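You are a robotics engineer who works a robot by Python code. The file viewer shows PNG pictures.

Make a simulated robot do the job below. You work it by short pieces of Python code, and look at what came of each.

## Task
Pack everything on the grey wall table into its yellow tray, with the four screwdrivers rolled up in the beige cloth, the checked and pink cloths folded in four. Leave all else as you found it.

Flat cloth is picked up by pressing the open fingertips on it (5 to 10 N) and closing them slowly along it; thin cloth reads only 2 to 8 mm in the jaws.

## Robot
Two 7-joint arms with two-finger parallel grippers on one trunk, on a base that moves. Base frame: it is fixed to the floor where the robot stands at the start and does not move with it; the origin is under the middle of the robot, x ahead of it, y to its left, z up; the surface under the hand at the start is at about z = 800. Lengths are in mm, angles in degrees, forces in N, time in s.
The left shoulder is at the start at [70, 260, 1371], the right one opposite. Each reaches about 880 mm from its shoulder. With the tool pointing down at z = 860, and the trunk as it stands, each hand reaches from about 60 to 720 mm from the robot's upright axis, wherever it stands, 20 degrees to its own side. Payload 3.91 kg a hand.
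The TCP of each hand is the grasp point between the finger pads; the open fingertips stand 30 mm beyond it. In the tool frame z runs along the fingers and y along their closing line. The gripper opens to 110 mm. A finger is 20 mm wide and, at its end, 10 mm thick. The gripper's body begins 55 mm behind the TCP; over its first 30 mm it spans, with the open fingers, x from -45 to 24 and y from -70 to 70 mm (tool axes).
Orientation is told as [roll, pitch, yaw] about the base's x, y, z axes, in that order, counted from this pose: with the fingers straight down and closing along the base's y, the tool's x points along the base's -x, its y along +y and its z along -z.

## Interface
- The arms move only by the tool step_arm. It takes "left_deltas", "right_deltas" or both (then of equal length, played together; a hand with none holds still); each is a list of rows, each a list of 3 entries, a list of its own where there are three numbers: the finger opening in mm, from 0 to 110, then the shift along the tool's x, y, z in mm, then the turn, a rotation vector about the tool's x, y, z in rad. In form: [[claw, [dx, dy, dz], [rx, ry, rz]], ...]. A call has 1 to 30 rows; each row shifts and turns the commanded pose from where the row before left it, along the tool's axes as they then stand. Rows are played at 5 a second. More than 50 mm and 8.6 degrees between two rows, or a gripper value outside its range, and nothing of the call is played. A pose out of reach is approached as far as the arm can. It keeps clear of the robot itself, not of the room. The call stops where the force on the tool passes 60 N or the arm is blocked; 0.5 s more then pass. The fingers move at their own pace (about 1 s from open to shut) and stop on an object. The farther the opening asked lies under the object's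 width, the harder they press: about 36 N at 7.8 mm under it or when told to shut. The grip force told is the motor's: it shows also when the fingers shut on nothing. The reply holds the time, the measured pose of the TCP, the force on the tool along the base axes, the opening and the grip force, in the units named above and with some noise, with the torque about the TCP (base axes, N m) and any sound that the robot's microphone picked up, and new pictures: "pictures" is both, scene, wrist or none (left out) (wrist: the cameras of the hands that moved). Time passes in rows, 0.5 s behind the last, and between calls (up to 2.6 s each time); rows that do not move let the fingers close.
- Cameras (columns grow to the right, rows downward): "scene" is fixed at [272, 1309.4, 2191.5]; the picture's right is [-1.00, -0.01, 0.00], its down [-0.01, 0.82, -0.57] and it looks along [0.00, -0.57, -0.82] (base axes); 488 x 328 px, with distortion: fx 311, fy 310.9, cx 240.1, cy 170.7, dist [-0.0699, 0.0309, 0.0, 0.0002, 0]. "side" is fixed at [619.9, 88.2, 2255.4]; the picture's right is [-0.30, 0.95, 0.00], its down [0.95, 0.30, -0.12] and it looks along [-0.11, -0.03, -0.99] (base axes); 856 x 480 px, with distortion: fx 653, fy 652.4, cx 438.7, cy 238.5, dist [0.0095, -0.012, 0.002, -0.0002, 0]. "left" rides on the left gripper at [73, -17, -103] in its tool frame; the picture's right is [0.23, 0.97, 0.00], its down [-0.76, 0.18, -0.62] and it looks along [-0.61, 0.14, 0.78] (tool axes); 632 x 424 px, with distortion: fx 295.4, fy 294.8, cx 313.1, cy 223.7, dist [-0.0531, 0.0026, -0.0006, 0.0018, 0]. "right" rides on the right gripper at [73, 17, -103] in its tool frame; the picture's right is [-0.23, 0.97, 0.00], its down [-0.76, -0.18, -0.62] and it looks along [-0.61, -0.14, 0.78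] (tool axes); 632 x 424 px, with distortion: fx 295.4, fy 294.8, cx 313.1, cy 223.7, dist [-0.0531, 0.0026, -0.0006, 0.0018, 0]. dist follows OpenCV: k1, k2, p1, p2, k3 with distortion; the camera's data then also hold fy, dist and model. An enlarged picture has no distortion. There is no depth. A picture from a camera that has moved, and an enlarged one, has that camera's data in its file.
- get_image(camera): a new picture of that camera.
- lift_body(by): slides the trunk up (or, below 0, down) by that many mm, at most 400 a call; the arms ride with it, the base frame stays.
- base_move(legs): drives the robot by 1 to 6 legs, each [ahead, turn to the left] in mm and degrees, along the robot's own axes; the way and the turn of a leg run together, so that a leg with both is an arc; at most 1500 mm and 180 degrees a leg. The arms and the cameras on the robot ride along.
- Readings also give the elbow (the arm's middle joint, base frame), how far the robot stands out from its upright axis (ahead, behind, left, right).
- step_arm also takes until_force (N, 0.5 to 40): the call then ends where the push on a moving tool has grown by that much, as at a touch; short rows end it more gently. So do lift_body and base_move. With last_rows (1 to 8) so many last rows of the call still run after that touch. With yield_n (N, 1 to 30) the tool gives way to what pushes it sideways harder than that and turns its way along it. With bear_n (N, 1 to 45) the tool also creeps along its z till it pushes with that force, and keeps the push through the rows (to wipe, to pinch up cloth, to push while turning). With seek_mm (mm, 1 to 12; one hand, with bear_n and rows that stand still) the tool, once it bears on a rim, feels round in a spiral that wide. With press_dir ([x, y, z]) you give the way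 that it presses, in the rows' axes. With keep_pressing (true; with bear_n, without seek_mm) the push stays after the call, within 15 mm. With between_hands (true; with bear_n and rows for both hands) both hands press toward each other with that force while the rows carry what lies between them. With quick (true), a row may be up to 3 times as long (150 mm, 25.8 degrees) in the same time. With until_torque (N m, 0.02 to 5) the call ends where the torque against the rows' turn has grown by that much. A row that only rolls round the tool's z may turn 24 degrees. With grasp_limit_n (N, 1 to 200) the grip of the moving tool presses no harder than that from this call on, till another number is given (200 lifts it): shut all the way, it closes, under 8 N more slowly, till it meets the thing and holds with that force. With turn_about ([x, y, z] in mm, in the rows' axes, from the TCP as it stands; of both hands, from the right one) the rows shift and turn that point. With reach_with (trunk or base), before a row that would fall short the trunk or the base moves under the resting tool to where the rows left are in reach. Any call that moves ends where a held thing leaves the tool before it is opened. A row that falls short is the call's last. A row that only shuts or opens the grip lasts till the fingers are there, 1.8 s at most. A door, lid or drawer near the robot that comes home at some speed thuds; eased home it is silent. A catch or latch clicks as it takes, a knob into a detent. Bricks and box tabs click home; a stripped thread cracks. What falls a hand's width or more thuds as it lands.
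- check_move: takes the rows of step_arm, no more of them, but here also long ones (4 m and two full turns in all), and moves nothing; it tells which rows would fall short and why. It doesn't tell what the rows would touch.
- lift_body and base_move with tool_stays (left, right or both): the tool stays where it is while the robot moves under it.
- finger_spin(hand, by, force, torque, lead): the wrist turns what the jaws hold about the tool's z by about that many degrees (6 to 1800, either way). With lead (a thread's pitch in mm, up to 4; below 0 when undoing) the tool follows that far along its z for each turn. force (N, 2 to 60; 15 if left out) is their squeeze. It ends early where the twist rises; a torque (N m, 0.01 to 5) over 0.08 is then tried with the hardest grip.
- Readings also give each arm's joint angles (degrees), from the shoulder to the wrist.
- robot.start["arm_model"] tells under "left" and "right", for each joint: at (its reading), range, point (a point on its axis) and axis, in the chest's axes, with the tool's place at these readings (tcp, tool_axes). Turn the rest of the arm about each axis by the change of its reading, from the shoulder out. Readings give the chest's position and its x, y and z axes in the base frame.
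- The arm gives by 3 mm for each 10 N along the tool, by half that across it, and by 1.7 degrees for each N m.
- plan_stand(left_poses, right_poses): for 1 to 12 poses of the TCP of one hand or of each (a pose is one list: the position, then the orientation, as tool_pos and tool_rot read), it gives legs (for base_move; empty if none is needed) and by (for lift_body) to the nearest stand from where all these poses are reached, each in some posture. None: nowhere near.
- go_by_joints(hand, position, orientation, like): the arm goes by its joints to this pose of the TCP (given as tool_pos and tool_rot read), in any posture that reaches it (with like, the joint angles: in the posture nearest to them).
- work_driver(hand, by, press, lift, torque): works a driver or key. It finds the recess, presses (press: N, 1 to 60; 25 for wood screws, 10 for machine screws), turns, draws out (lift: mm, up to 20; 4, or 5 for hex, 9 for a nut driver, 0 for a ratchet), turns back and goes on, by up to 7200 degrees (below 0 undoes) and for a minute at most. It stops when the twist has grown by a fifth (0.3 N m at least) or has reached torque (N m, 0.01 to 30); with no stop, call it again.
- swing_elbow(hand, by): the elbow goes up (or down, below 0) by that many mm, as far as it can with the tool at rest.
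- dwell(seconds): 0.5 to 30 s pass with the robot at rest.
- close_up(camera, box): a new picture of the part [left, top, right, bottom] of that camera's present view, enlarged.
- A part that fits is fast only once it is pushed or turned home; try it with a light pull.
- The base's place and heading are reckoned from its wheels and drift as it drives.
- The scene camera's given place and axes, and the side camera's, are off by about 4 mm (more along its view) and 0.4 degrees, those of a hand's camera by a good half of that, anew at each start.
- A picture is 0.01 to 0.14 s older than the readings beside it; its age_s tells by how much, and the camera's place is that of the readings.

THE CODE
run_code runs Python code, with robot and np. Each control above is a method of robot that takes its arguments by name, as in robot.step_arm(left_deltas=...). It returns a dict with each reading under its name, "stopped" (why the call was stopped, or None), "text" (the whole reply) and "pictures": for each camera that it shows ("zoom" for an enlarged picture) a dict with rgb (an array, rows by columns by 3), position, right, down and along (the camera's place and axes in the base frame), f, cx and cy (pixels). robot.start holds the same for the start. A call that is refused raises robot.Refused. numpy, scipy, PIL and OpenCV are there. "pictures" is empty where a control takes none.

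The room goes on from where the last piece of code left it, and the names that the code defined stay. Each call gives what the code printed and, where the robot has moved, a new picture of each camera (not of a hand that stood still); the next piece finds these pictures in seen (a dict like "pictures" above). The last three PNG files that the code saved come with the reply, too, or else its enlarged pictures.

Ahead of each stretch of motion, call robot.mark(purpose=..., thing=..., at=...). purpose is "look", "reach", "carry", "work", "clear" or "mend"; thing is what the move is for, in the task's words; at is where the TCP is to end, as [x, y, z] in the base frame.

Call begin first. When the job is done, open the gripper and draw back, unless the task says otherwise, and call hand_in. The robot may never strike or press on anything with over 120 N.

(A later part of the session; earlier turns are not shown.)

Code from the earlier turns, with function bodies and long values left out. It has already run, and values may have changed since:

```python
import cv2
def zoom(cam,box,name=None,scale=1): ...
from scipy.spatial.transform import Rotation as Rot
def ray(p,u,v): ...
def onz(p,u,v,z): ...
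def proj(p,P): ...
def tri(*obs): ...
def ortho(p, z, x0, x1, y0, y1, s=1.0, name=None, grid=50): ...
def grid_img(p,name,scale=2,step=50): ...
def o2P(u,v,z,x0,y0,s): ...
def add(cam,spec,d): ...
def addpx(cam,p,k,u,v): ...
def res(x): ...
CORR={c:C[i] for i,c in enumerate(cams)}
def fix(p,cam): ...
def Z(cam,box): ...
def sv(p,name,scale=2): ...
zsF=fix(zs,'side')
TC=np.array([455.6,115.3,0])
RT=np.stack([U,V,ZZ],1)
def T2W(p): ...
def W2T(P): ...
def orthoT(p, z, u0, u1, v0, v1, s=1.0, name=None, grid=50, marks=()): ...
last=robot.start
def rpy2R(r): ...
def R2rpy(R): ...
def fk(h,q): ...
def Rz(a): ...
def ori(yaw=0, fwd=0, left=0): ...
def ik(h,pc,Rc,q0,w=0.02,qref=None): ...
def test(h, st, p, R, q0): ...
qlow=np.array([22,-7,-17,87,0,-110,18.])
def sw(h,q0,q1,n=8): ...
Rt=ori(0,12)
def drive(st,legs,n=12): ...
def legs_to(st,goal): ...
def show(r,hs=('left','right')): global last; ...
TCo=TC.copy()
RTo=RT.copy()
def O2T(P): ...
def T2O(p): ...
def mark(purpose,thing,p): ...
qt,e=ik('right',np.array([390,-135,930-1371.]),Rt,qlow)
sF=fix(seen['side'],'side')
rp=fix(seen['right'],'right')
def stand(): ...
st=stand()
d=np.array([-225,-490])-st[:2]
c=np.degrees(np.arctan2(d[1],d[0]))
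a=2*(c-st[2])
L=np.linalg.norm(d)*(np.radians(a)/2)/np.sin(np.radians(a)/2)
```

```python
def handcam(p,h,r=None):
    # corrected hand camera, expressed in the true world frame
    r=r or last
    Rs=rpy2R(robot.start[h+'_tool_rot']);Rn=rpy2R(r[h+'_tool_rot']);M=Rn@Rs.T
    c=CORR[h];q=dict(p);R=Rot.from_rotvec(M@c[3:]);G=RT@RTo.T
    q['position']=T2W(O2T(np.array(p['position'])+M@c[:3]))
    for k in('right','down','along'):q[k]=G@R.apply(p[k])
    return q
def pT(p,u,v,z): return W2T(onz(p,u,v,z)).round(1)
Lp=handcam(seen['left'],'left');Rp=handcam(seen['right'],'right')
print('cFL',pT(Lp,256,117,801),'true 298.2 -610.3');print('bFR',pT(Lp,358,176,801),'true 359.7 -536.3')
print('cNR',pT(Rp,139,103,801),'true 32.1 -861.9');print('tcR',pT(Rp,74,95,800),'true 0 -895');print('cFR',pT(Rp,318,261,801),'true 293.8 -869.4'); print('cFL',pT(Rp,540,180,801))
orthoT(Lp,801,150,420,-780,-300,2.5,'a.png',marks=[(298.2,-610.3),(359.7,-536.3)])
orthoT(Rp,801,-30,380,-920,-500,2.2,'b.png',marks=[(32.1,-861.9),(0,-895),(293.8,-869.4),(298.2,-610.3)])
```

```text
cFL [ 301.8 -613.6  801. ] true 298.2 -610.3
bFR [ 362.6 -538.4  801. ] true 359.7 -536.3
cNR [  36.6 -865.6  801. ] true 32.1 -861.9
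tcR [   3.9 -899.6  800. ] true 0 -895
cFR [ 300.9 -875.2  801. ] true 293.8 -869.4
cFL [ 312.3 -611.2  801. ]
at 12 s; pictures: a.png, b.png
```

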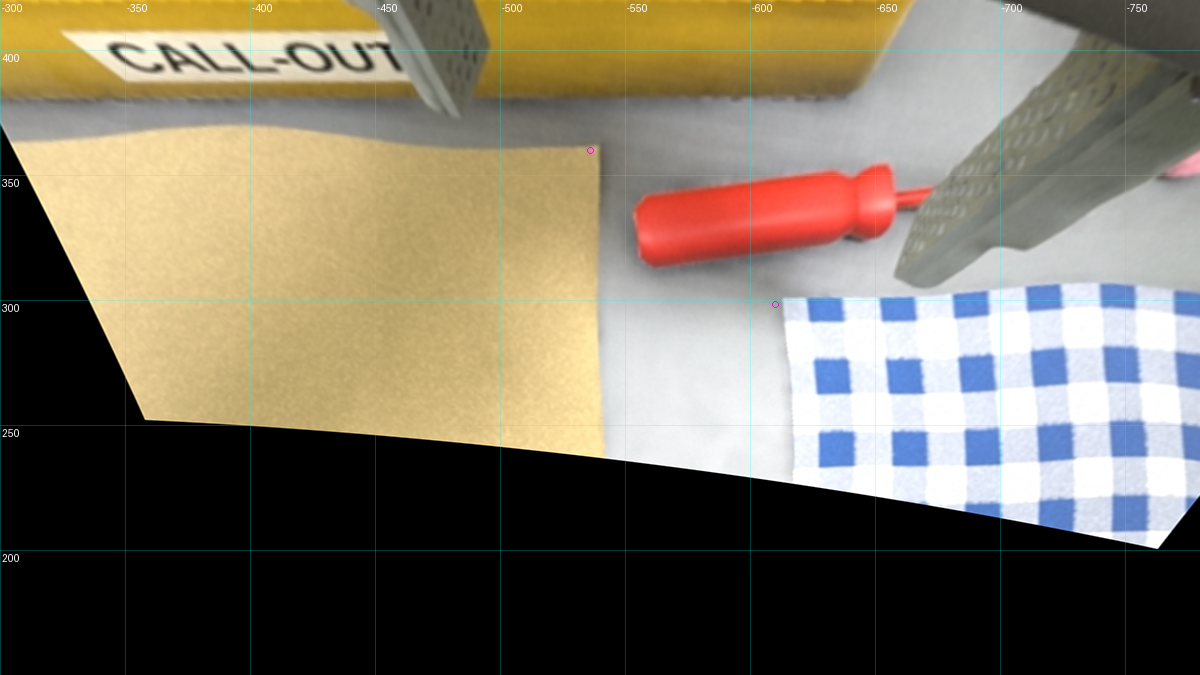

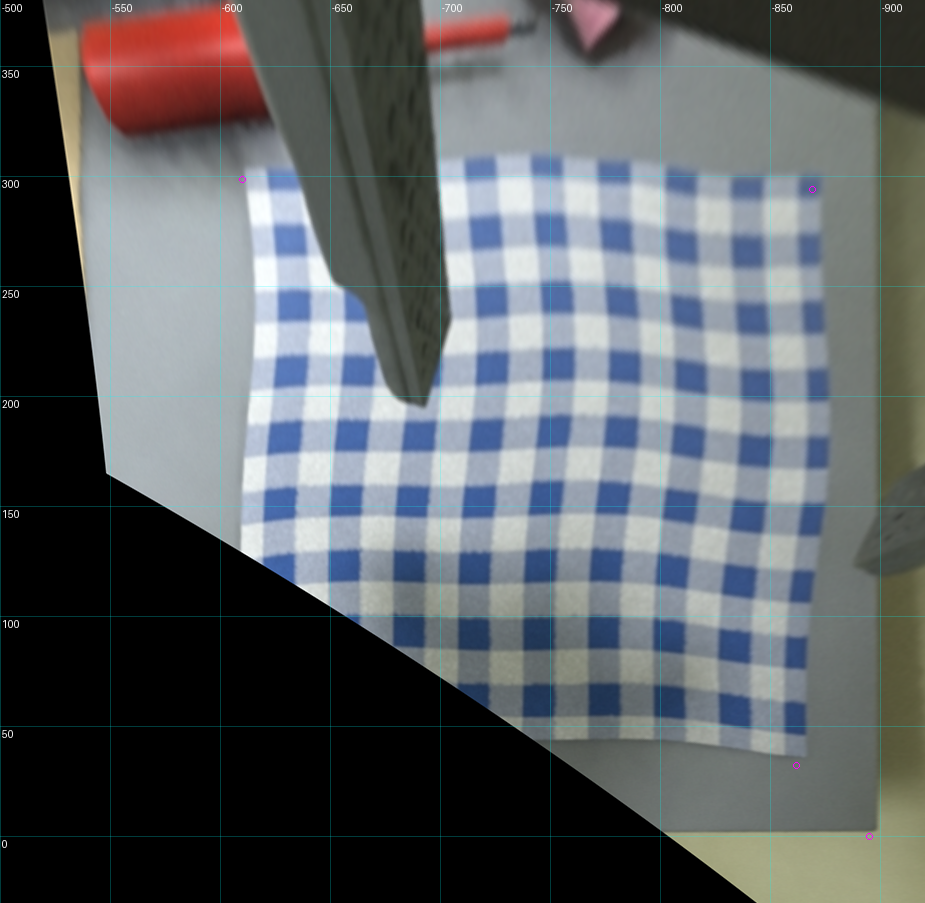

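```python
TCo=TCo+RTo@np.array([3,-3,0.])
from scipy.spatial.transform import Slerp
def pose(h,r=None):
    r=r or last
    return O2T(r[h+'_tool_pos']),RTo.T@rpy2R(r[h+'_tool_rot'])
CLAW={'left':110,'right':110}
def dense(h,keys,blend):
    p0,Rr=pose(h);ps=[p0];Rs=[Rr];cs=[CLAW[h]]
    for k in keys:
        ps.append(np.array(k[0],float) if k[0] is not None else ps[-1]);Rs.append(k[1] if len(k)>1 and k[1] is not None else Rs[-1]);cs.append(k[2] if len(k)>2 and k[2] is not None else cs[-1])
    ps=np.array(ps);n=len(keys);t=np.linspace(0,n,n*100+1)
    P=np.stack([np.interp(t,np.arange(n+1),ps[:,i]) for i in range(3)],1)
    for i in range(1,n):
        la=np.linalg.norm(ps[i]-ps[i-1]);lb=np.linalg.norm(ps[i+1]-ps[i])
        if la<1 or lb<1 or blend<=0: continue
        a=int(100*min(.5,blend/la));b=int(100*min(.5,blend/lb))
        if a<1 or b<1: continue
        A=ps[i]+(ps[i-1]-ps[i])*a/100;B=ps[i]+(ps[i+1]-ps[i])*b/100
        s=np.r_[np.linspace(0,.5,a+1)[:-1],np.linspace(.5,1,b+1)][:,None]
        P[i*100-a:i*100+b+1]=(1-s)**2*A+2*s*(1-s)*ps[i]+s*s*B
    return t,P,Slerp(np.arange(n+1),Rot.from_matrix(np.array(Rs))),np.interp(t,np.arange(n+1),cs)
def plan(left=None,right=None,v=40,w=8.0,blend=35,ease=True):
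    D={h:dense(h,k,blend) for h,k in (('left',left),('right',right)) if k}
    t=list(D.values())[0][0];n=int(t[-1]);vv=np.repeat(np.broadcast_to(np.array(v,float),(n,)),100)
    c=np.full(len(t)-1,1e-4)
    for h,(t,P,S,Cc) in D.items():
        Rr=S(t);dth=np.degrees((Rr[:-1].inv()*Rr[1:]).magnitude())
        c=np.maximum(c,np.maximum(np.linalg.norm(np.diff(P,axis=0),axis=1)/vv,dth/w));c=np.maximum(c,abs(np.diff(Cc))/25)
    s=np.r_[0,np.cumsum(c)];N=int(np.ceil(s[-1]+(1.0 if ease else 0)));N=max(N,1)
    wt=np.ones(N)
    if ease and N>=3: wt[0]=.55;wt[-1]=.45
    ss=np.r_[0,np.cumsum(wt)]/wt.sum()*s[-1];tt=np.clip(np.interp(ss,s,t),0,n)
    out={};tr={}
    for h,(t,P,S,Cc) in D.items():
        p=np.stack([np.interp(tt,t,P[:,i]) for i in range(3)],1);Rm=S(tt).as_matrix();cl=np.interp(tt,t,Cc)
        out[h]=[[round(float(cl[i+1]),1),[round(float(x),2) for x in Rm[i].T@(p[i+1]-p[i])],[round(float(x),5) for x in Rot.from_matrix(Rm[i].T@Rm[i+1]).as_rotvec()]] for i in range(N)]
        tr[h]=(p,Rm)
    return out,tr
def chk(**kw):
    rows,tr=plan(**kw);N=len(list(rows.values())[0]);print('rows',N)
    k=int(np.ceil(N/30));a={}
    for h,(p,Rm) in tr.items():
        idx=list(range(0,N,k))+[N]
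        a[h+'_deltas']=[[rows[h][j-1][0],(Rm[i].T@(p[j]-p[i])).tolist(),Rot.from_matrix(Rm[i].T@Rm[j]).as_rotvec().tolist()] for i,j in zip(idx[:-1],idx[1:])]
    print(robot.check_move(**a)['text'])
def go(left=None,right=None,v=40,w=8.0,blend=35,ease=True,tail=None,quiet=False,**kw):
    global last
    rows,tr=plan(left,right,v,w,blend,ease)
    if tail:
        for h in rows: rows[h]+=[[c if not isinstance(c,dict) else c[h],[0,0,0],[0,0,0]] for c in tail]
    N=len(list(rows.values())[0]);k=int(np.ceil(N/30));m=int(np.ceil(N/k))
    for i in range(0,N,m):
        r=robot.step_arm(**{h+'_deltas':rows[h][i:i+m] for h in rows},**kw);last=r
        for h in rows: CLAW[h]=rows[h][i:i+m][-1][0]
        if r['stopped']: break
    if not quiet or r['stopped']: show(r,tuple(rows))
    err={h:(pose(h)[0]-tr[h][0][-1]).round(1) for h in rows};print('  rows',N,'err',err)
    if r['stopped'] and 'until_force' not in kw: raise RuntimeError('stopped: '+str(r['stopped']))
    return r
def grip(n=1,**hw):
    kw={k:hw.pop(k) for k in list(hw) if k not in('left','right')}
    r=robot.step_arm(**{h+'_deltas':[[c,[0,0,0],[0,0,0]]]*n for h,c in hw.items()},**kw)
    CLAW.update(hw);return show(r,tuple(hw))
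def cam(h):
    r=robot.get_image(camera=h);p=r['pictures'][h]
    return handcam(p,h) if h in('left','right') else fix(p,h)
def seg(I,u1,v1,s,mask):
    ys,xs=np.nonzero(mask);P=np.c_[u1-ys/s,v1-xs/s];c=P.mean(0);w_,e=np.linalg.eigh(np.cov((P-c).T));d=e[:,1]*np.sign(-e[1,1])
    a=(P-c)@d;return c.round(1),np.degrees(np.arctan2(d[0],-d[1])).round(1),(c+d*a.min()).round(1),(c+d*a.max()).round(1),np.ptp((P-c)@e[:,0]).round(1)
zz=Z('side',[355,265,475,385])
I=np.array(orthoT(zz,811,70,300,-260,-30,4,None,grid=0));hsv=cv2.cvtColor(I,cv2.COLOR_RGB2HSV).astype(int)
Hh,Ss=hsv[...,0],hsv[...,1];uu=300-np.arange(I.shape[0])[:,None]/4;vv=-30-np.arange(I.shape[1])[None]/4
red=((Hh<8)|(Hh>172))&(Ss>110)
for n,m,(a,b) in [('yellow',(Hh>15)&(Hh<35)&(Ss>150),(80,135)),('blue',(Hh>100)&(Hh<125)&(Ss>90),(150,200)),('green',(Hh>45)&(Hh<80)&(Ss>80),(220,295))]:
    band=(uu>a)&(uu<b)&(vv>-245);print(n,'handle',seg(I,300,-30,4,m&band),'shaft',seg(I,300,-30,4,red&band))
I=np.array(orthoT(zsF,812,300,360,-760,-542,4,None,grid=0));hsv=cv2.cvtColor(I,cv2.COLOR_RGB2HSV).astype(int);Hh,Ss=hsv[...,0],hsv[...,1]
vv=-542-np.arange(I.shape[1])[None]/4;red=((Hh<8)|(Hh>175))&(Ss>140)
print('red',seg(I,360,-542,4,red&(vv>-652)),seg(I,360,-542,4,red&(vv<-656)))
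orthoT(zz,811,70,300,-260,-30,4,'a.png')
```

```text
yellow handle (array([ 107.2, -101.3]), np.float64(-4.9), array([111.1, -55.8]), array([ 103.2, -147.1]), np.float64(23.4)) shaft (array([  99.9, -185. ]), np.float64(-5.0), array([ 103.2, -146.8]), array([  96.5, -223.8]), np.float64(6.5))
blue handle (array([ 176.8, -107. ]), np.float64(0.9), array([176.1, -64.5]), array([ 177.4, -150.3]), np.float64(20.7)) shaft (array([ 178.2, -188.8]), np.float64(0.9), array([ 177.5, -150.7]), array([ 178.8, -227.5]), np.float64(6.1))
green handle (array([252. , -95.8]), np.float64(13.3), array([242.3, -54.5]), array([ 262. , -138.2]), np.float64(20.1)) shaft (array([ 269.4, -170.2]), np.float64(13.1), array([ 261.9, -138.2]), array([ 277.1, -203.4]), np.float64(6.7))
red (array([ 326.1, -599.9]), np.float64(7.5), array([ 319.4, -549.1]), array([ 332.9, -652.1]), np.float64(24.1)) (array([ 337.8, -691.5]), np.float64(7.4), array([ 333.2, -655.9]), array([ 342.6, -728.5]), np.float64(5.8))
at 12 s; pictures: a.png
```

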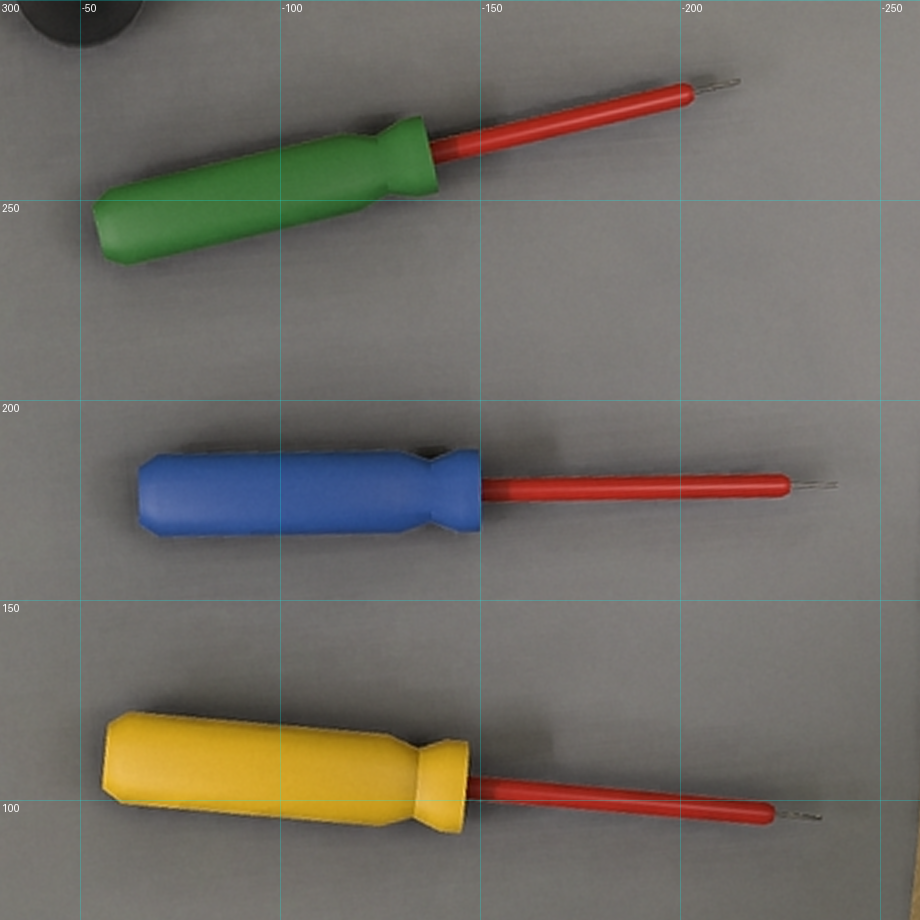

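```python
def along(end,a,d,z): return np.array([end[0]+d*np.sin(np.radians(a)),end[1]-d*np.cos(np.radians(a)),z])
g=along((319.4,-549.1),7.5,40,834);Rg=ori(97.5)
K=[(g+[0,0,48],Rg,45),(g,Rg,45)]
chk(left=K)
mark('reach','red screwdriver',g)
r=go(left=K,v=[40,20],blend=15)
```

```text
rows 17
every row is in reach
t 17.1 stopped None base [347.5, -413.4, -7.6] chestz 1371.3
  left T [ 323.8 -589.2  833.9] rot [-0.1, -0.2, 110.2] F [0.0, 0.0, 0.0] w 44.9 g 0.2 elb [  80. -411. 1053.] q [ 26. -10. -21.  62.  29. -90. 112.]
  > left joints allow a turn about the tool's z of: [360.0, -10.0]
  rows 19 err {'left': array([-0.9, -0.4, -0.1])}
at 17 s; pictures: scene, left, side
```

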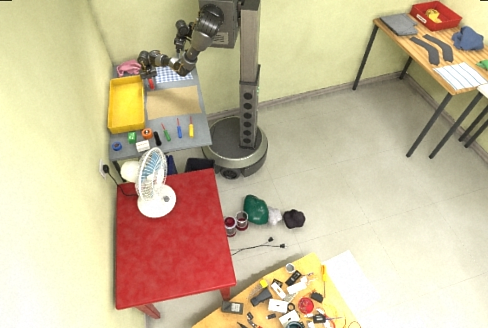

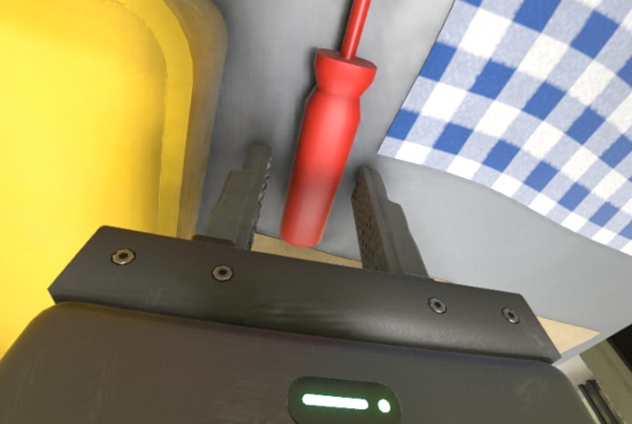

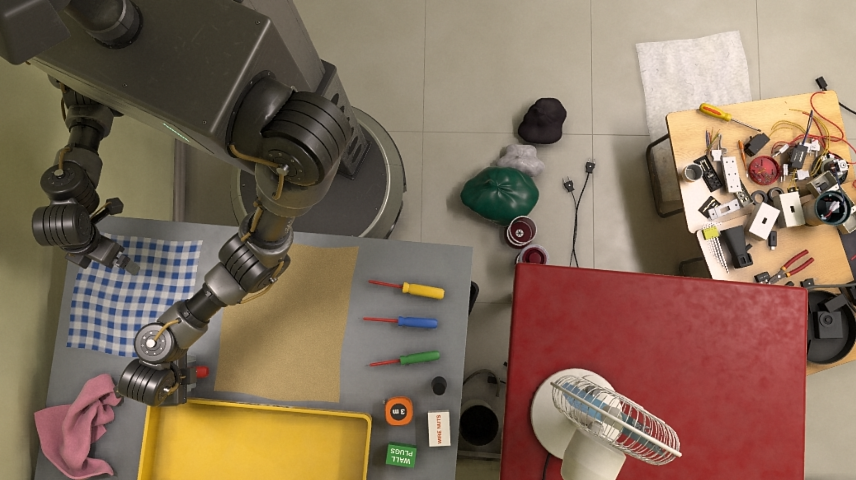

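```python
grip(left=12)
d=np.array([195,-330,835.5])
K=[(g+[-8,10,35],Rg),(d+[8,-15,35],ori(90)),(d,ori(90))]
chk(left=K)
mark('carry','red screwdriver',d)
r=go(left=K,v=[25,45,18],blend=20)
```

```text
t 17.9 stopped None base [347.5, -413.4, -7.6] chestz 1371.3
  left T [ 323.7 -589.3  833.5] rot [-0.1, -0.2, 110.2] F [0.0, 0.1, 0.0] w 23.8 g 35.5 elb [  80. -411. 1053.] q [ 26. -10. -21.  62.  29. -90. 112.]
  > left joints allow a turn about the tool's z of: [360.0, -10.0]
rows 10
every row is in reach
t 20.5 stopped None base [347.5, -413.4, -7.6] chestz 1370.8
  left T [ 194.8 -329.6  834.3] rot [0.2, 0.1, 102.9] F [0.1, -0.2, -0.4] w 23.8 g 35.9 elb [ -81. -212.  996.] q [  -9.    8.   -9.  111.   34. -103.   88.]
  > left joints allow a turn about the tool's z of: [100.0, -100.0]
  rows 11 err {'left': array([-0.2,  0.4, -1.2])}
at 21 s; pictures: scene, left, side
```

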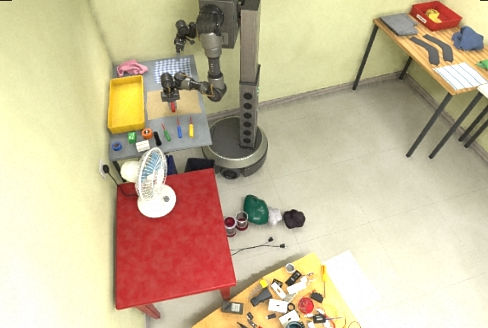

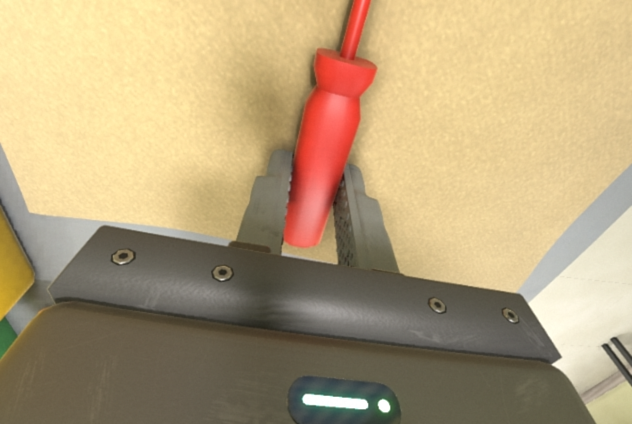

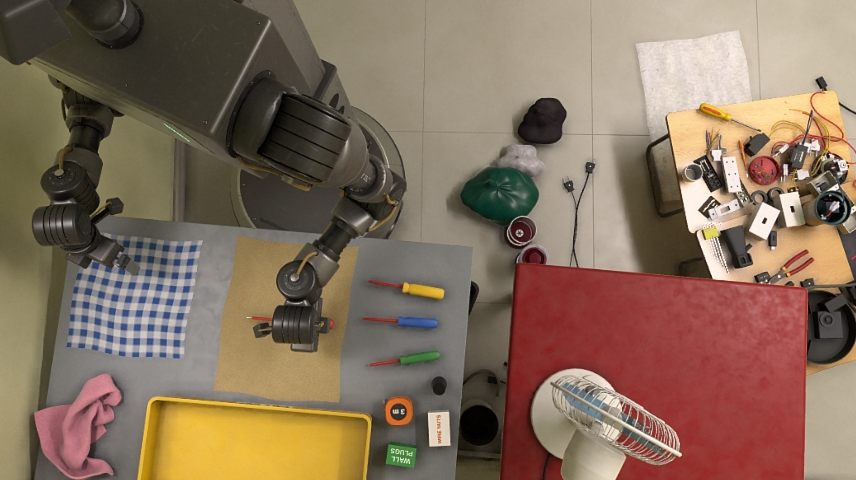

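```python
gb=along((176.1,-64.5),0.9,16,834);Rb=ori(90.9)
db=np.array([173,-490,834.6])
p,_=pose('left')
K1=[(p+[0,5,36],None,38),(gb+[0,-10,38],Rb,42),(gb,Rb,42)]
K2=[(gb+[0,-10,38],ori(80),12),((175,-280,875),ori(0)),(db+[0,5,36],ori(-90)),(db,ori(-90))]
chk(left=K1+K2)
```

```text
rows 32
left hand would fall short: row 8, 9, 10, 11, 12, 13, 14, 15, 16 (row 8: the arm would meet the robot's body; short by 24.0 mm and 10.0 degrees; another posture of the arm reaches the last pose; with reach_with the robot looks for a place from which the rows are in reach)
at 21 s; pictures: scene, side
```

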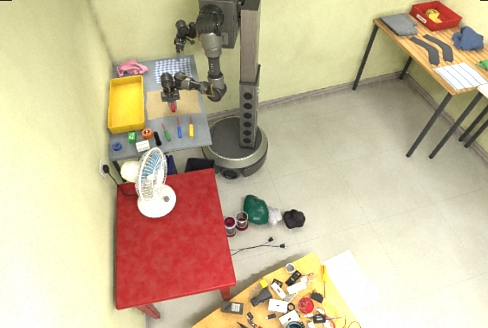

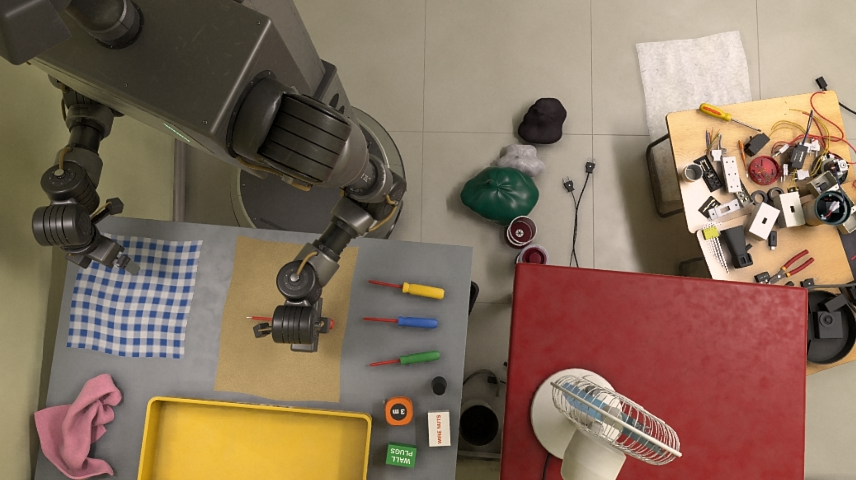

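```python
def chk2(left=None,right=None):
    # long rows straight between the keys
    a={}
    for h,K in(('left',left),('right',right)):
        if not K: continue
        p,Rr=pose(h);rows=[]
        for k in K:
            p2=np.array(k[0],float) if k[0] is not None else p;R2=k[1] if len(k)>1 and k[1] is not None else Rr
            rows.append([40,(Rr.T@(p2-p)).tolist(),Rot.from_matrix(Rr.T@R2).as_rotvec().tolist()]);p,Rr=p2,R2
        a[h+'_deltas']=rows
    print(robot.check_move(**a)['text'])
chk2(left=K1)
for nm,K2 in {'a':[(gb+[0,-10,38],ori(80),12),((175,-180,875),ori(40)),((175,-280,875),ori(0)),((175,-380,875),ori(-45)),(db+[0,5,36],ori(-90)),(db,ori(-90))],
 'b':[(gb+[0,-10,38],ori(80),12),((215,-180,875),ori(40,10)),((235,-280,875),ori(0,12)),((215,-380,875),ori(-45,8)),(db+[0,5,36],ori(-90)),(db,ori(-90))],
 'c':[(gb+[0,-10,38],ori(90),12),((185,-300,875),ori(90)),((185,-400,875),ori(45)),((185,-450,875),ori(0)),((185,-470,875),ori(-45)),(db+[0,5,36],ori(-90)),(db,ori(-90))]}.items():
    print(nm);chk2(left=K1+K2)
```

```text
every row is in reach
a
left hand would fall short: row 6, 7, 8, 9 (row 6: the arm would meet the robot's body; short by 98.0 mm and 39.0 degrees; another posture of the arm reaches the last pose; with reach_with the robot looks for a place from which the rows are in reach)
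b
left hand would fall short: row 7, 8, 9 (row 7: the arm would meet the robot's body; short by 13.0 mm and 6.0 degrees; another posture of the arm reaches the last pose; with reach_with the robot looks for a place from which the rows are in reach)
c
left hand would fall short: row 8, 9, 10 (row 8: the arm would meet the robot's body; short by 12.0 mm and 26.0 degrees; another posture of the arm reaches the last pose; with reach_with the robot looks for a place from which the rows are in reach)
at 21 s; pictures: scene, side
```

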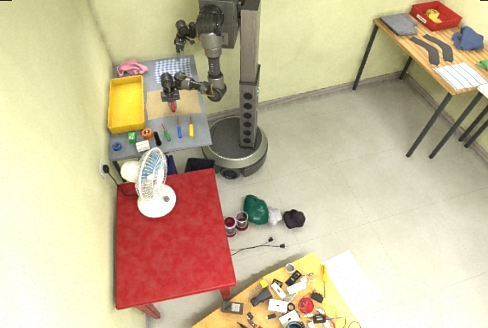

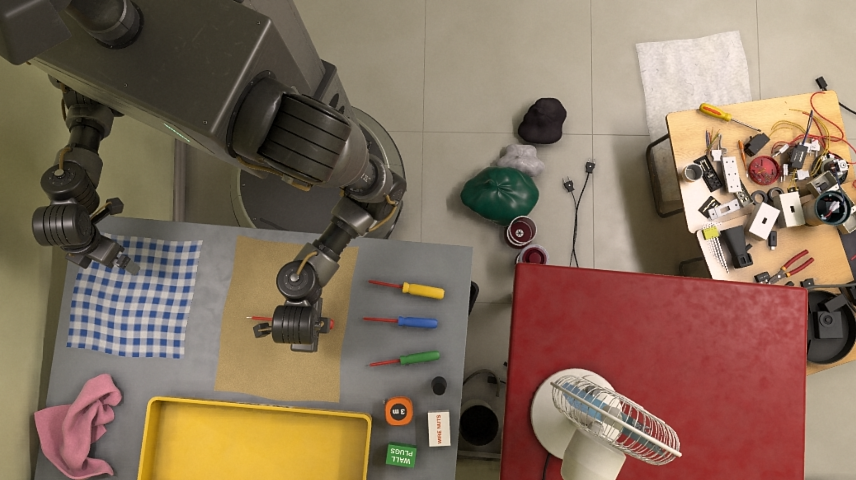

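```python
for nm,K2 in {'b':[(gb+[0,-10,38],ori(85),12),((220,-190,875),ori(40,14)),((240,-300,875),ori(0,20)),((225,-400,872),ori(-45,18)),(db+[5,5,34],ori(-85,3)),(db,ori(-90))],
 'c':[(gb+[0,-10,38],ori(85),12),((200,-190,875),ori(40,20)),((210,-300,875),ori(0,28)),((205,-400,872),ori(-45,24)),(db+[5,5,34],ori(-85,6)),(db,ori(-90))],
 'd':[(gb+[0,-10,34],ori(85),12),((220,-150,868),ori(20,12)),((220,-200,868),ori(-40,12)),((200,-300,868),ori(-90,5)),(db+[0,5,32],ori(-90,0)),(db,ori(-90))]}.items():
    print(nm);chk2(left=K1+K2)
```

```text
b
every row is in reach
c
left hand would fall short: row 6, 7 (row 6: the arm would meet the robot's body; short by 74.0 mm and 27.0 degrees; another posture of the arm reaches the last pose; with reach_with the robot looks for a place from which the rows are in reach)
d
every row is in reach
at 21 s; pictures: scene, side
```

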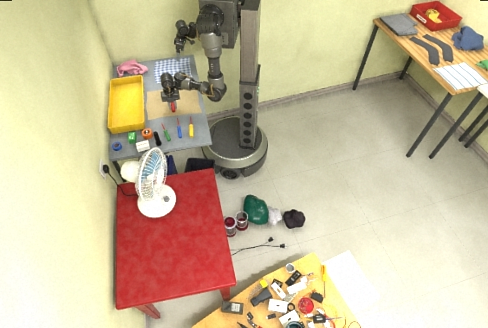

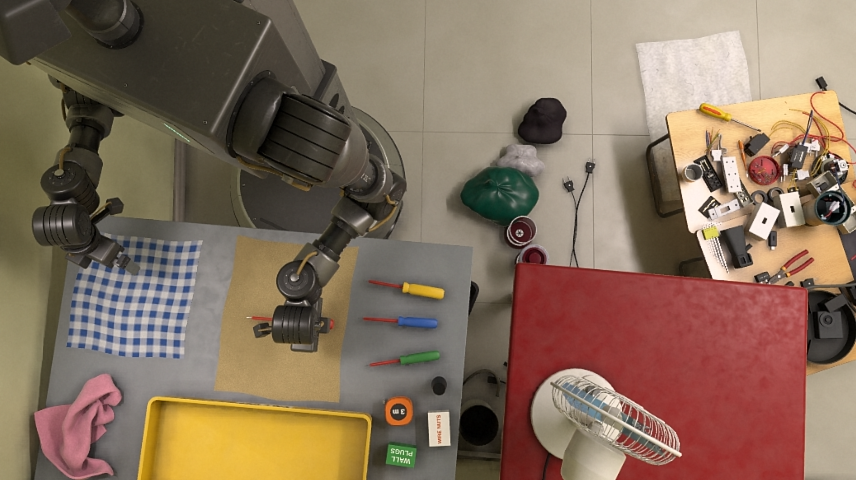

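```python
for um in (235,260,290):
    K2=[(gb+[3,-10,36],ori(86),12),((um-18,-190,871),ori(42)),((um,-300,871),ori(0)),((um-15,-400,871),ori(-45)),(db+[5,5,34],ori(-88)),(db,ori(-90))]
    print(um);chk(left=K1+K2)
```

```text
235
rows 33
left hand would fall short: row 10, 11, 12, 13, 14, 15, 16, 17 (row 10: the arm would meet the robot's body; short by 41.0 mm and 16.0 degrees; another posture of the arm reaches the last pose; with reach_with the robot looks for a place from which the rows are in reach)
260
rows 33
left hand would fall short: row 10, 11, 12, 13, 14, 15, 16, 17 (row 10: the arm would meet the robot's body; short by 31.0 mm and 12.0 degrees; another posture of the arm reaches the last pose; with reach_with the robot looks for a place from which the rows are in reach)
290
rows 33
left hand would fall short: row 10, 11, 12, 13, 14, 15, 16, 17 (row 10: the arm would meet the robot's body; short by 21.0 mm and 8.0 degrees; another posture of the arm reaches the last pose; with reach_with the robot looks for a place from which the rows are in reach)
at 21 s; pictures: scene, side
```

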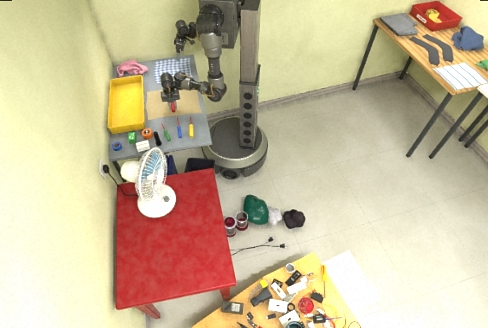

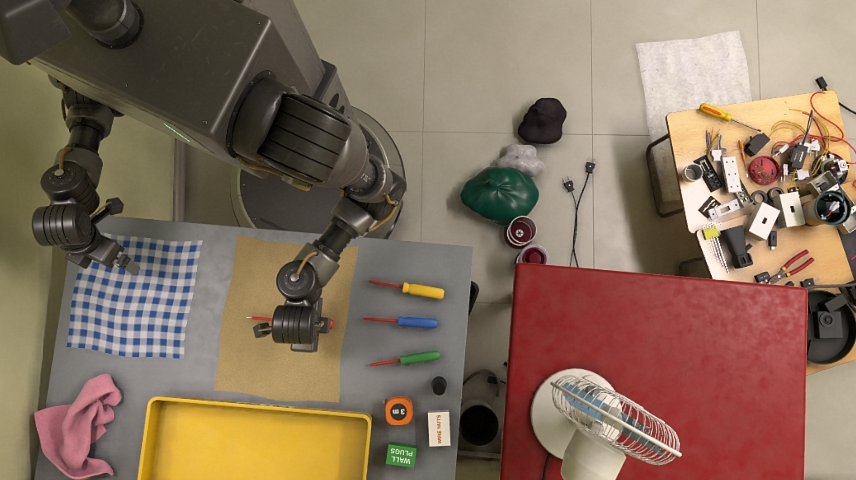

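```python
p,_=pose('left')
mark('clear','red screwdriver',p+[0,0,55])
grip(left=34)
r=show(robot.lift_body(by=55))
K1=[(gb+[0,-14,42],Rb,42),(gb,Rb,42)]
K2=[(gb+[3,-10,34],ori(86),12),((205,-190,869),ori(42)),((220,-300,869),ori(0)),((205,-400,869),ori(-45)),(db+[5,5,33],ori(-88)),(db,ori(-90))]
chk(left=K1+K2)
```

```text
t 21.1 stopped None base [347.5, -413.4, -7.6] chestz 1370.8
  left T [ 194.8 -329.5  834.2] rot [0.2, 0.0, 102.9] F [0.1, 0.0, 0.1] w 33.7 g 0.0 elb [ -81. -212.  996.] q [  -9.    9.   -9.  111.   34. -103.   88.]
  > left joints allow a turn about the tool's z of: [100.0, -100.0]
t 22.4 stopped None base [347.5, -413.4, -7.6] chestz 1425.9
  left T [ 195.1 -329.6  889.8] rot [0.2, 0.0, 102.9] F [0.0, 0.0, 0.0] w 33.7 g 0.1 elb [ -81. -212. 1051.] q [  -9.    8.   -9.  111.   33. -103.   88.]
  right T [  91.1 -750.9  984.5] rot [-0.1, -11.9, -7.6] F [-0.3, -0.1, 0.1] w 110.2 g 0.0 elb [-228. -782. 1048.] q [   0.    4.  -26.  121.   -4. -109.   31.]
rows 32
every row is in reach
at 22 s; pictures: scene, right, left, side
```

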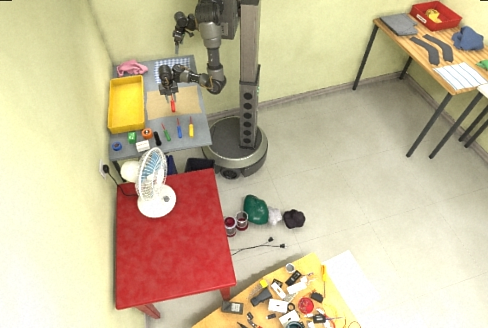

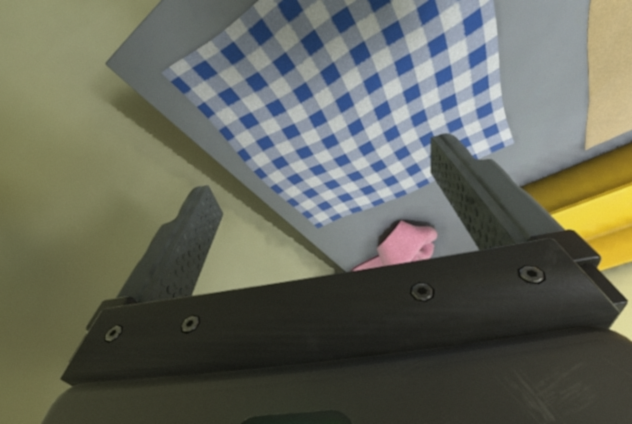

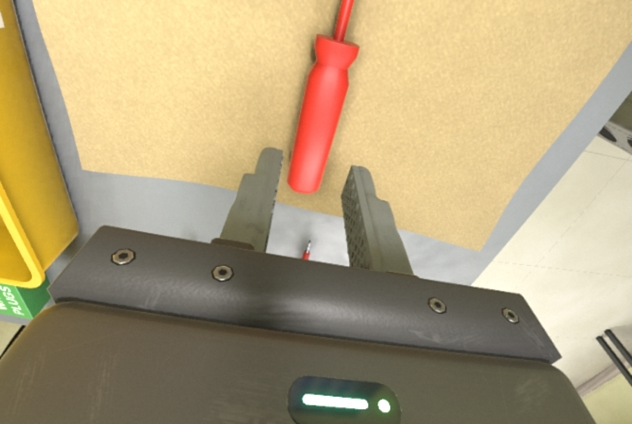

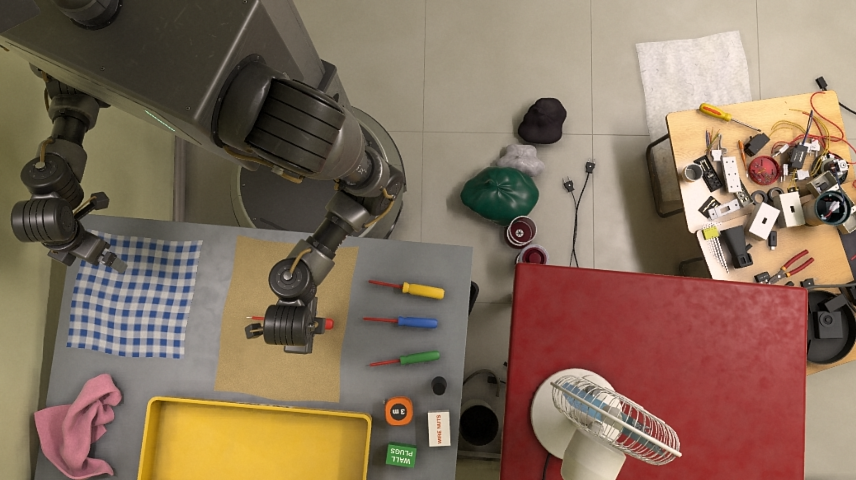

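```python
Lp=cam('left')
print('red end',pT(Lp,304,188,812),'shaft',pT(Lp,347,3,812),'beige corners',pT(Lp,81,169,801),pT(Lp,481,250,801))
mark('reach','blue screwdriver',gb)
r=go(left=K1,v=[45,20],blend=20)
Lp=cam('left');orthoT(Lp,811,80,290,-230,-30,4,'a.png',marks=[(176.1,-64.5),(177.4,-150.3),(111.1,-55.8),(103.2,-147.1),pose('left')[0]])
```

```text
red end [ 193.7 -292.7  812. ] shaft [ 196.2 -404.   812. ] beige corners [ 359.3 -264.8  801. ] [  21.1 -258.9  801. ]
t 24.8 stopped None base [347.5, -413.4, -7.6] chestz 1425.9
  left T [177.  -81.  832.3] rot [0.0, 0.4, 103.4] F [0.0, 0.1, -0.1] w 41.8 g 0.1 elb [ -64. -260. 1046.] q [ -2.  -2.  49.  94.  34. -92.  28.]
  > left joints allow a turn about the tool's z of: [290.0, -180.0]
  rows 9 err {'left': array([ 0.6, -0.5, -1.7])}
at 25 s; pictures: scene, left, side, a.png
```

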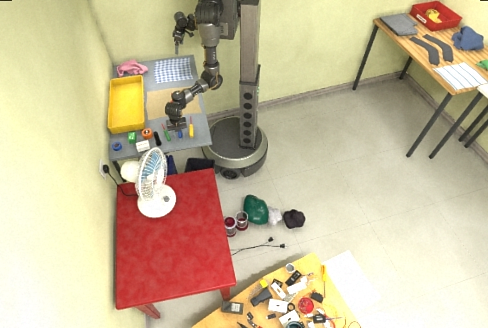

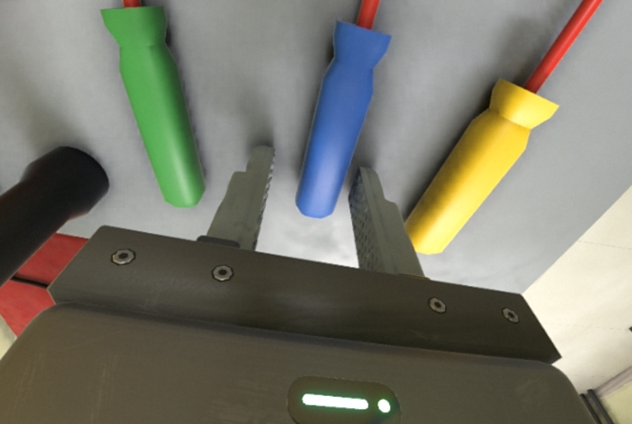

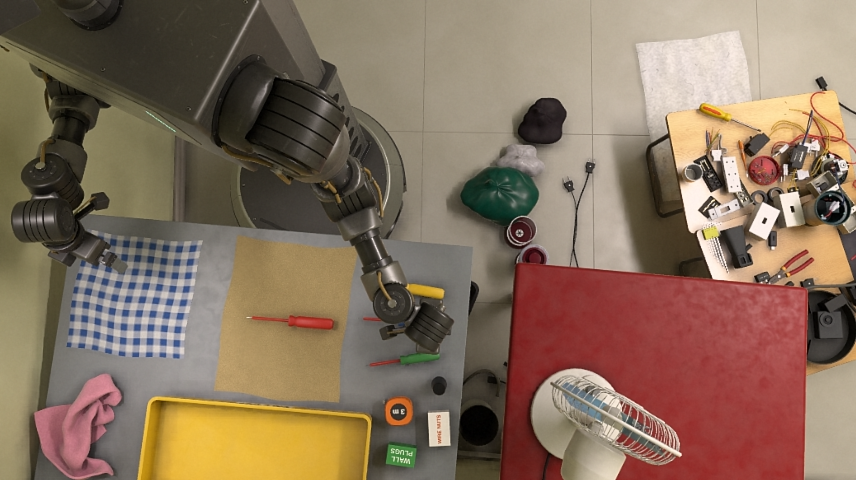

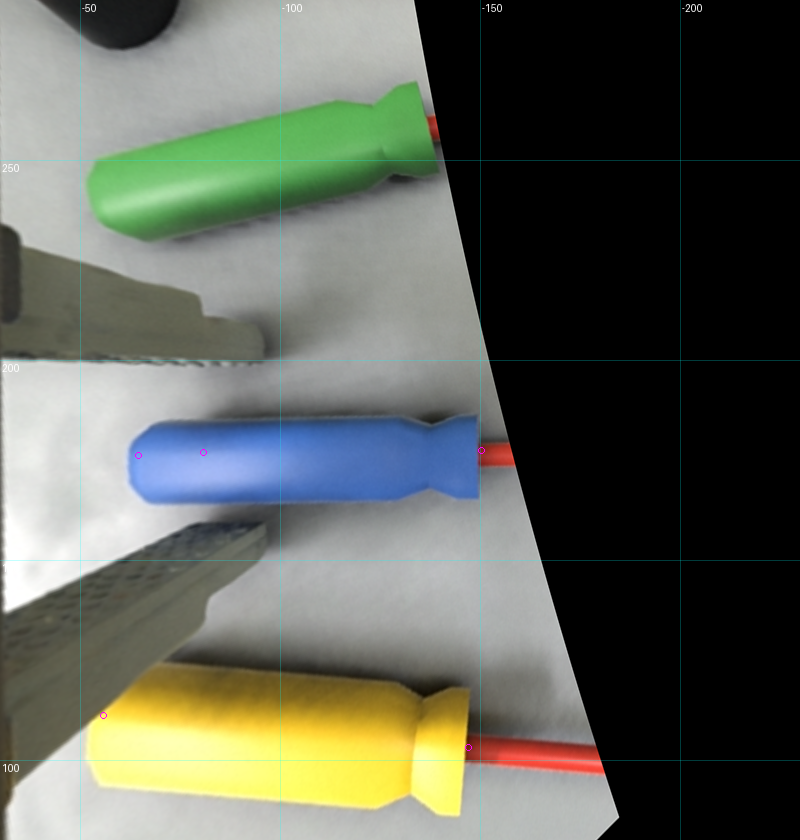

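```python
grip(left=8)
db=np.array([173,-490,834.3])
K2=[(gb+[3,-10,34],ori(86)),((205,-190,869),ori(42)),((220,-300,869),ori(0)),((205,-400,869),ori(-45)),(db+[2,3,33],ori(-90)),(db,ori(-90))]
mark('carry','blue screwdriver',db)
r=go(left=K2,v=[25,45,45,45,45,14],blend=40)
```

```text
t 25.5 stopped None base [347.5, -413.4, -7.6] chestz 1425.9
  left T [177.  -80.9 833.1] rot [0.0, 0.4, 103.4] F [0.1, 0.1, 0.0] w 20.7 g 35.9 elb [ -64. -259. 1046.] q [ -2.  -2.  49.  94.  34. -92.  29.]
  > left joints allow a turn about the tool's z of: [290.0, -180.0]
t 31.3 stopped None base [347.5, -413.4, -7.6] chestz 1426.0
  left T [ 172.5 -489.9  835.5] rot [0.4, 0.2, -77.1] F [-1.4, 0.3, 5.6] w 20.7 g 36.4 elb [ -54. -285. 1047.] q [ -1.   0. -16.  93. -23. -92. -30.]
  > left joints allow a turn about the tool's z of: [190.0, -290.0]
  rows 27 err {'left': array([-0.5,  0.1,  1.2])}
at 31 s; pictures: scene, left, side
```

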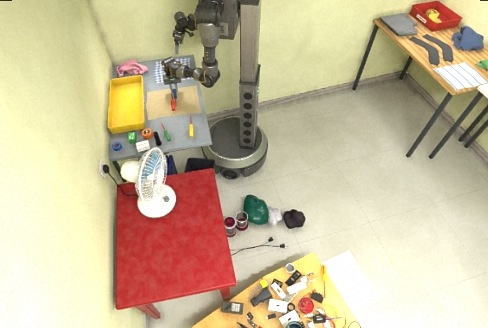

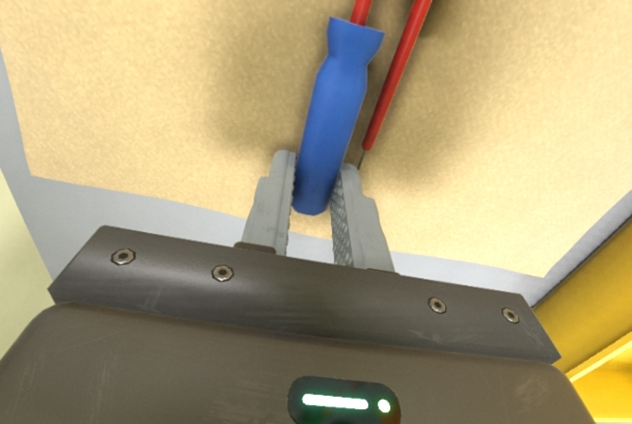

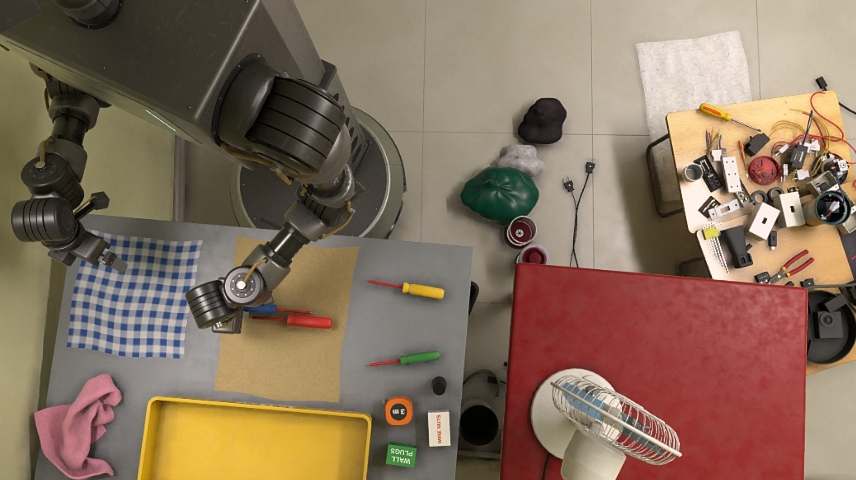

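```python
p,_=pose('left')
mark('clear','blue screwdriver',p+[0,0,36])
grip(left=26)
gy=along((109.5,-55),-4.9,19,833.5);Ry=ori(-94.9)
K1=[(p+[0,0,38],None,26),(gy+[0,-12,38],Ry,44),(gy,Ry,44)]
chk(left=K1)
mark('reach','yellow screwdriver',gy)
r=go(left=K1,v=[22,45,18],blend=12)
Lp=cam('left');orthoT(Lp,811,40,190,-160,0,4,'a.png',marks=[(111.1,-55.8),(103.2,-147.1),pose('left')[0]])
orthoT(Z('side',[205,265,365,385]),811,100,260,-560,-240,3.5,'b.png')
```

```text
t 32.0 stopped None base [347.5, -413.4, -7.6] chestz 1425.8
  left T [ 172.9 -489.9  832.9] rot [0.2, 0.2, -77.1] F [0.0, 0.0, 0.0] w 25.5 g 0.2 elb [ -54. -284. 1047.] q [ -1.   0. -16.  92. -23. -91. -30.]
  > left joints allow a turn about the tool's z of: [190.0, -290.0]
rows 13
every row is in reach
t 35.7 stopped None base [347.5, -413.4, -7.6] chestz 1425.8
  left T [109.5 -73.7 833.5] rot [-0.3, 0.1, -82.5] F [0.0, 0.0, 0.1] w 44.5 g 0.0 elb [-105. -294. 1049.] q [  -6.  -10.   62.  102.   14.  -91. -151.]
  > left joints allow a turn about the tool's z of: [90.0, -360.0]
  rows 14 err {'left': array([1.6, 0.3, 0. ])}
at 36 s; pictures: scene, left, side, a.png, b.png
```

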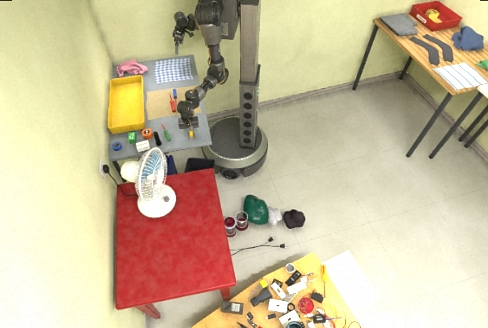

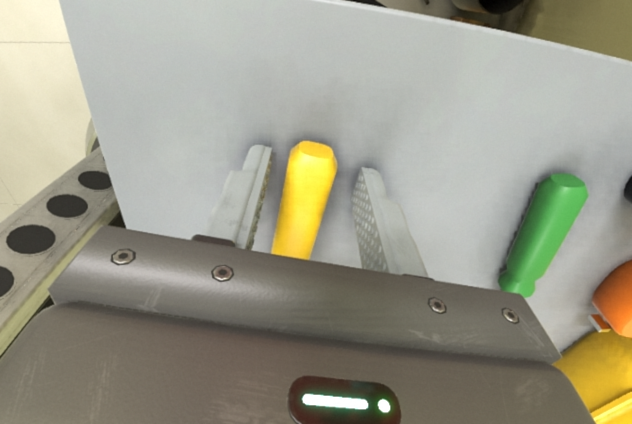

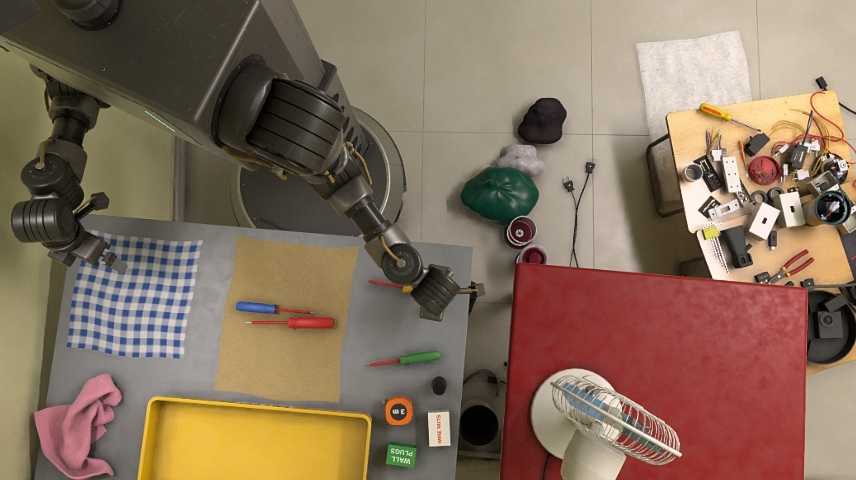

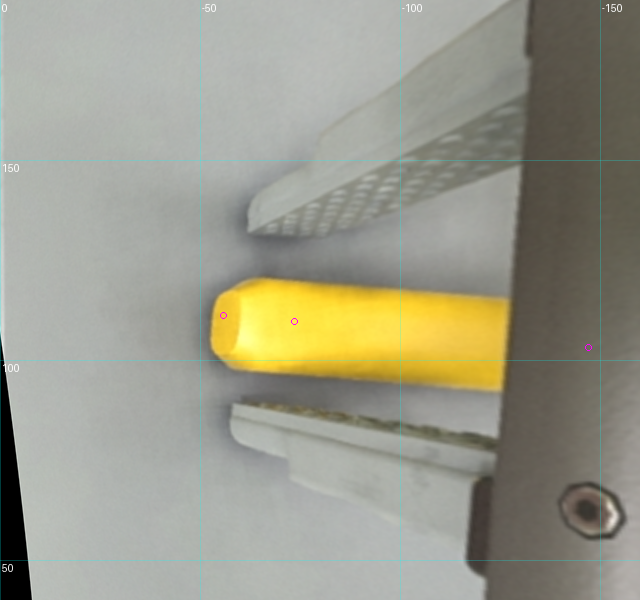

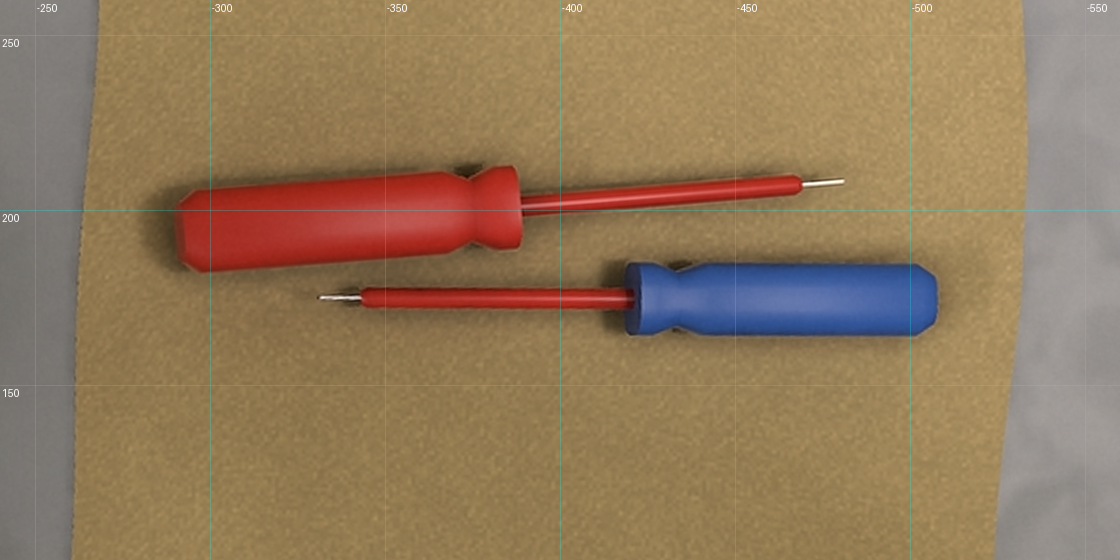

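```python
grip(left=10)
dy=np.array([153,-307,835.0])
K2=[(gy+[2,-8,35],ori(-94)),(dy+[0,4,35],ori(-90)),(dy,ori(-90))]
mark('carry','yellow screwdriver',dy)
r=go(left=K2,v=[25,45,14],blend=15)
```

```text
t 36.5 stopped None base [347.5, -413.4, -7.6] chestz 1425.8
  left T [109.8 -73.5 833.5] rot [-0.3, 0.1, -82.5] F [0.1, 0.0, 0.0] w 22.8 g 35.9 elb [-105. -294. 1049.] q [  -6.   -9.   62.  102.   14.  -91. -151.]
  > left joints allow a turn about the tool's z of: [90.0, -360.0]
t 38.9 stopped None base [347.5, -413.4, -7.6] chestz 1426.3
  left T [ 152.5 -307.   835.4] rot [-0.1, -0.2, -77.6] F [0.2, 0.0, -0.6] w 22.8 g 36.1 elb [-151. -251. 1055.] q [-17.  -2.   6. 107.  13. -90. -90.]
  > left joints allow a turn about the tool's z of: [150.0, -310.0]
  rows 10 err {'left': array([-0.5, -0. ,  0.4])}
at 39 s; pictures: scene, left, side
```

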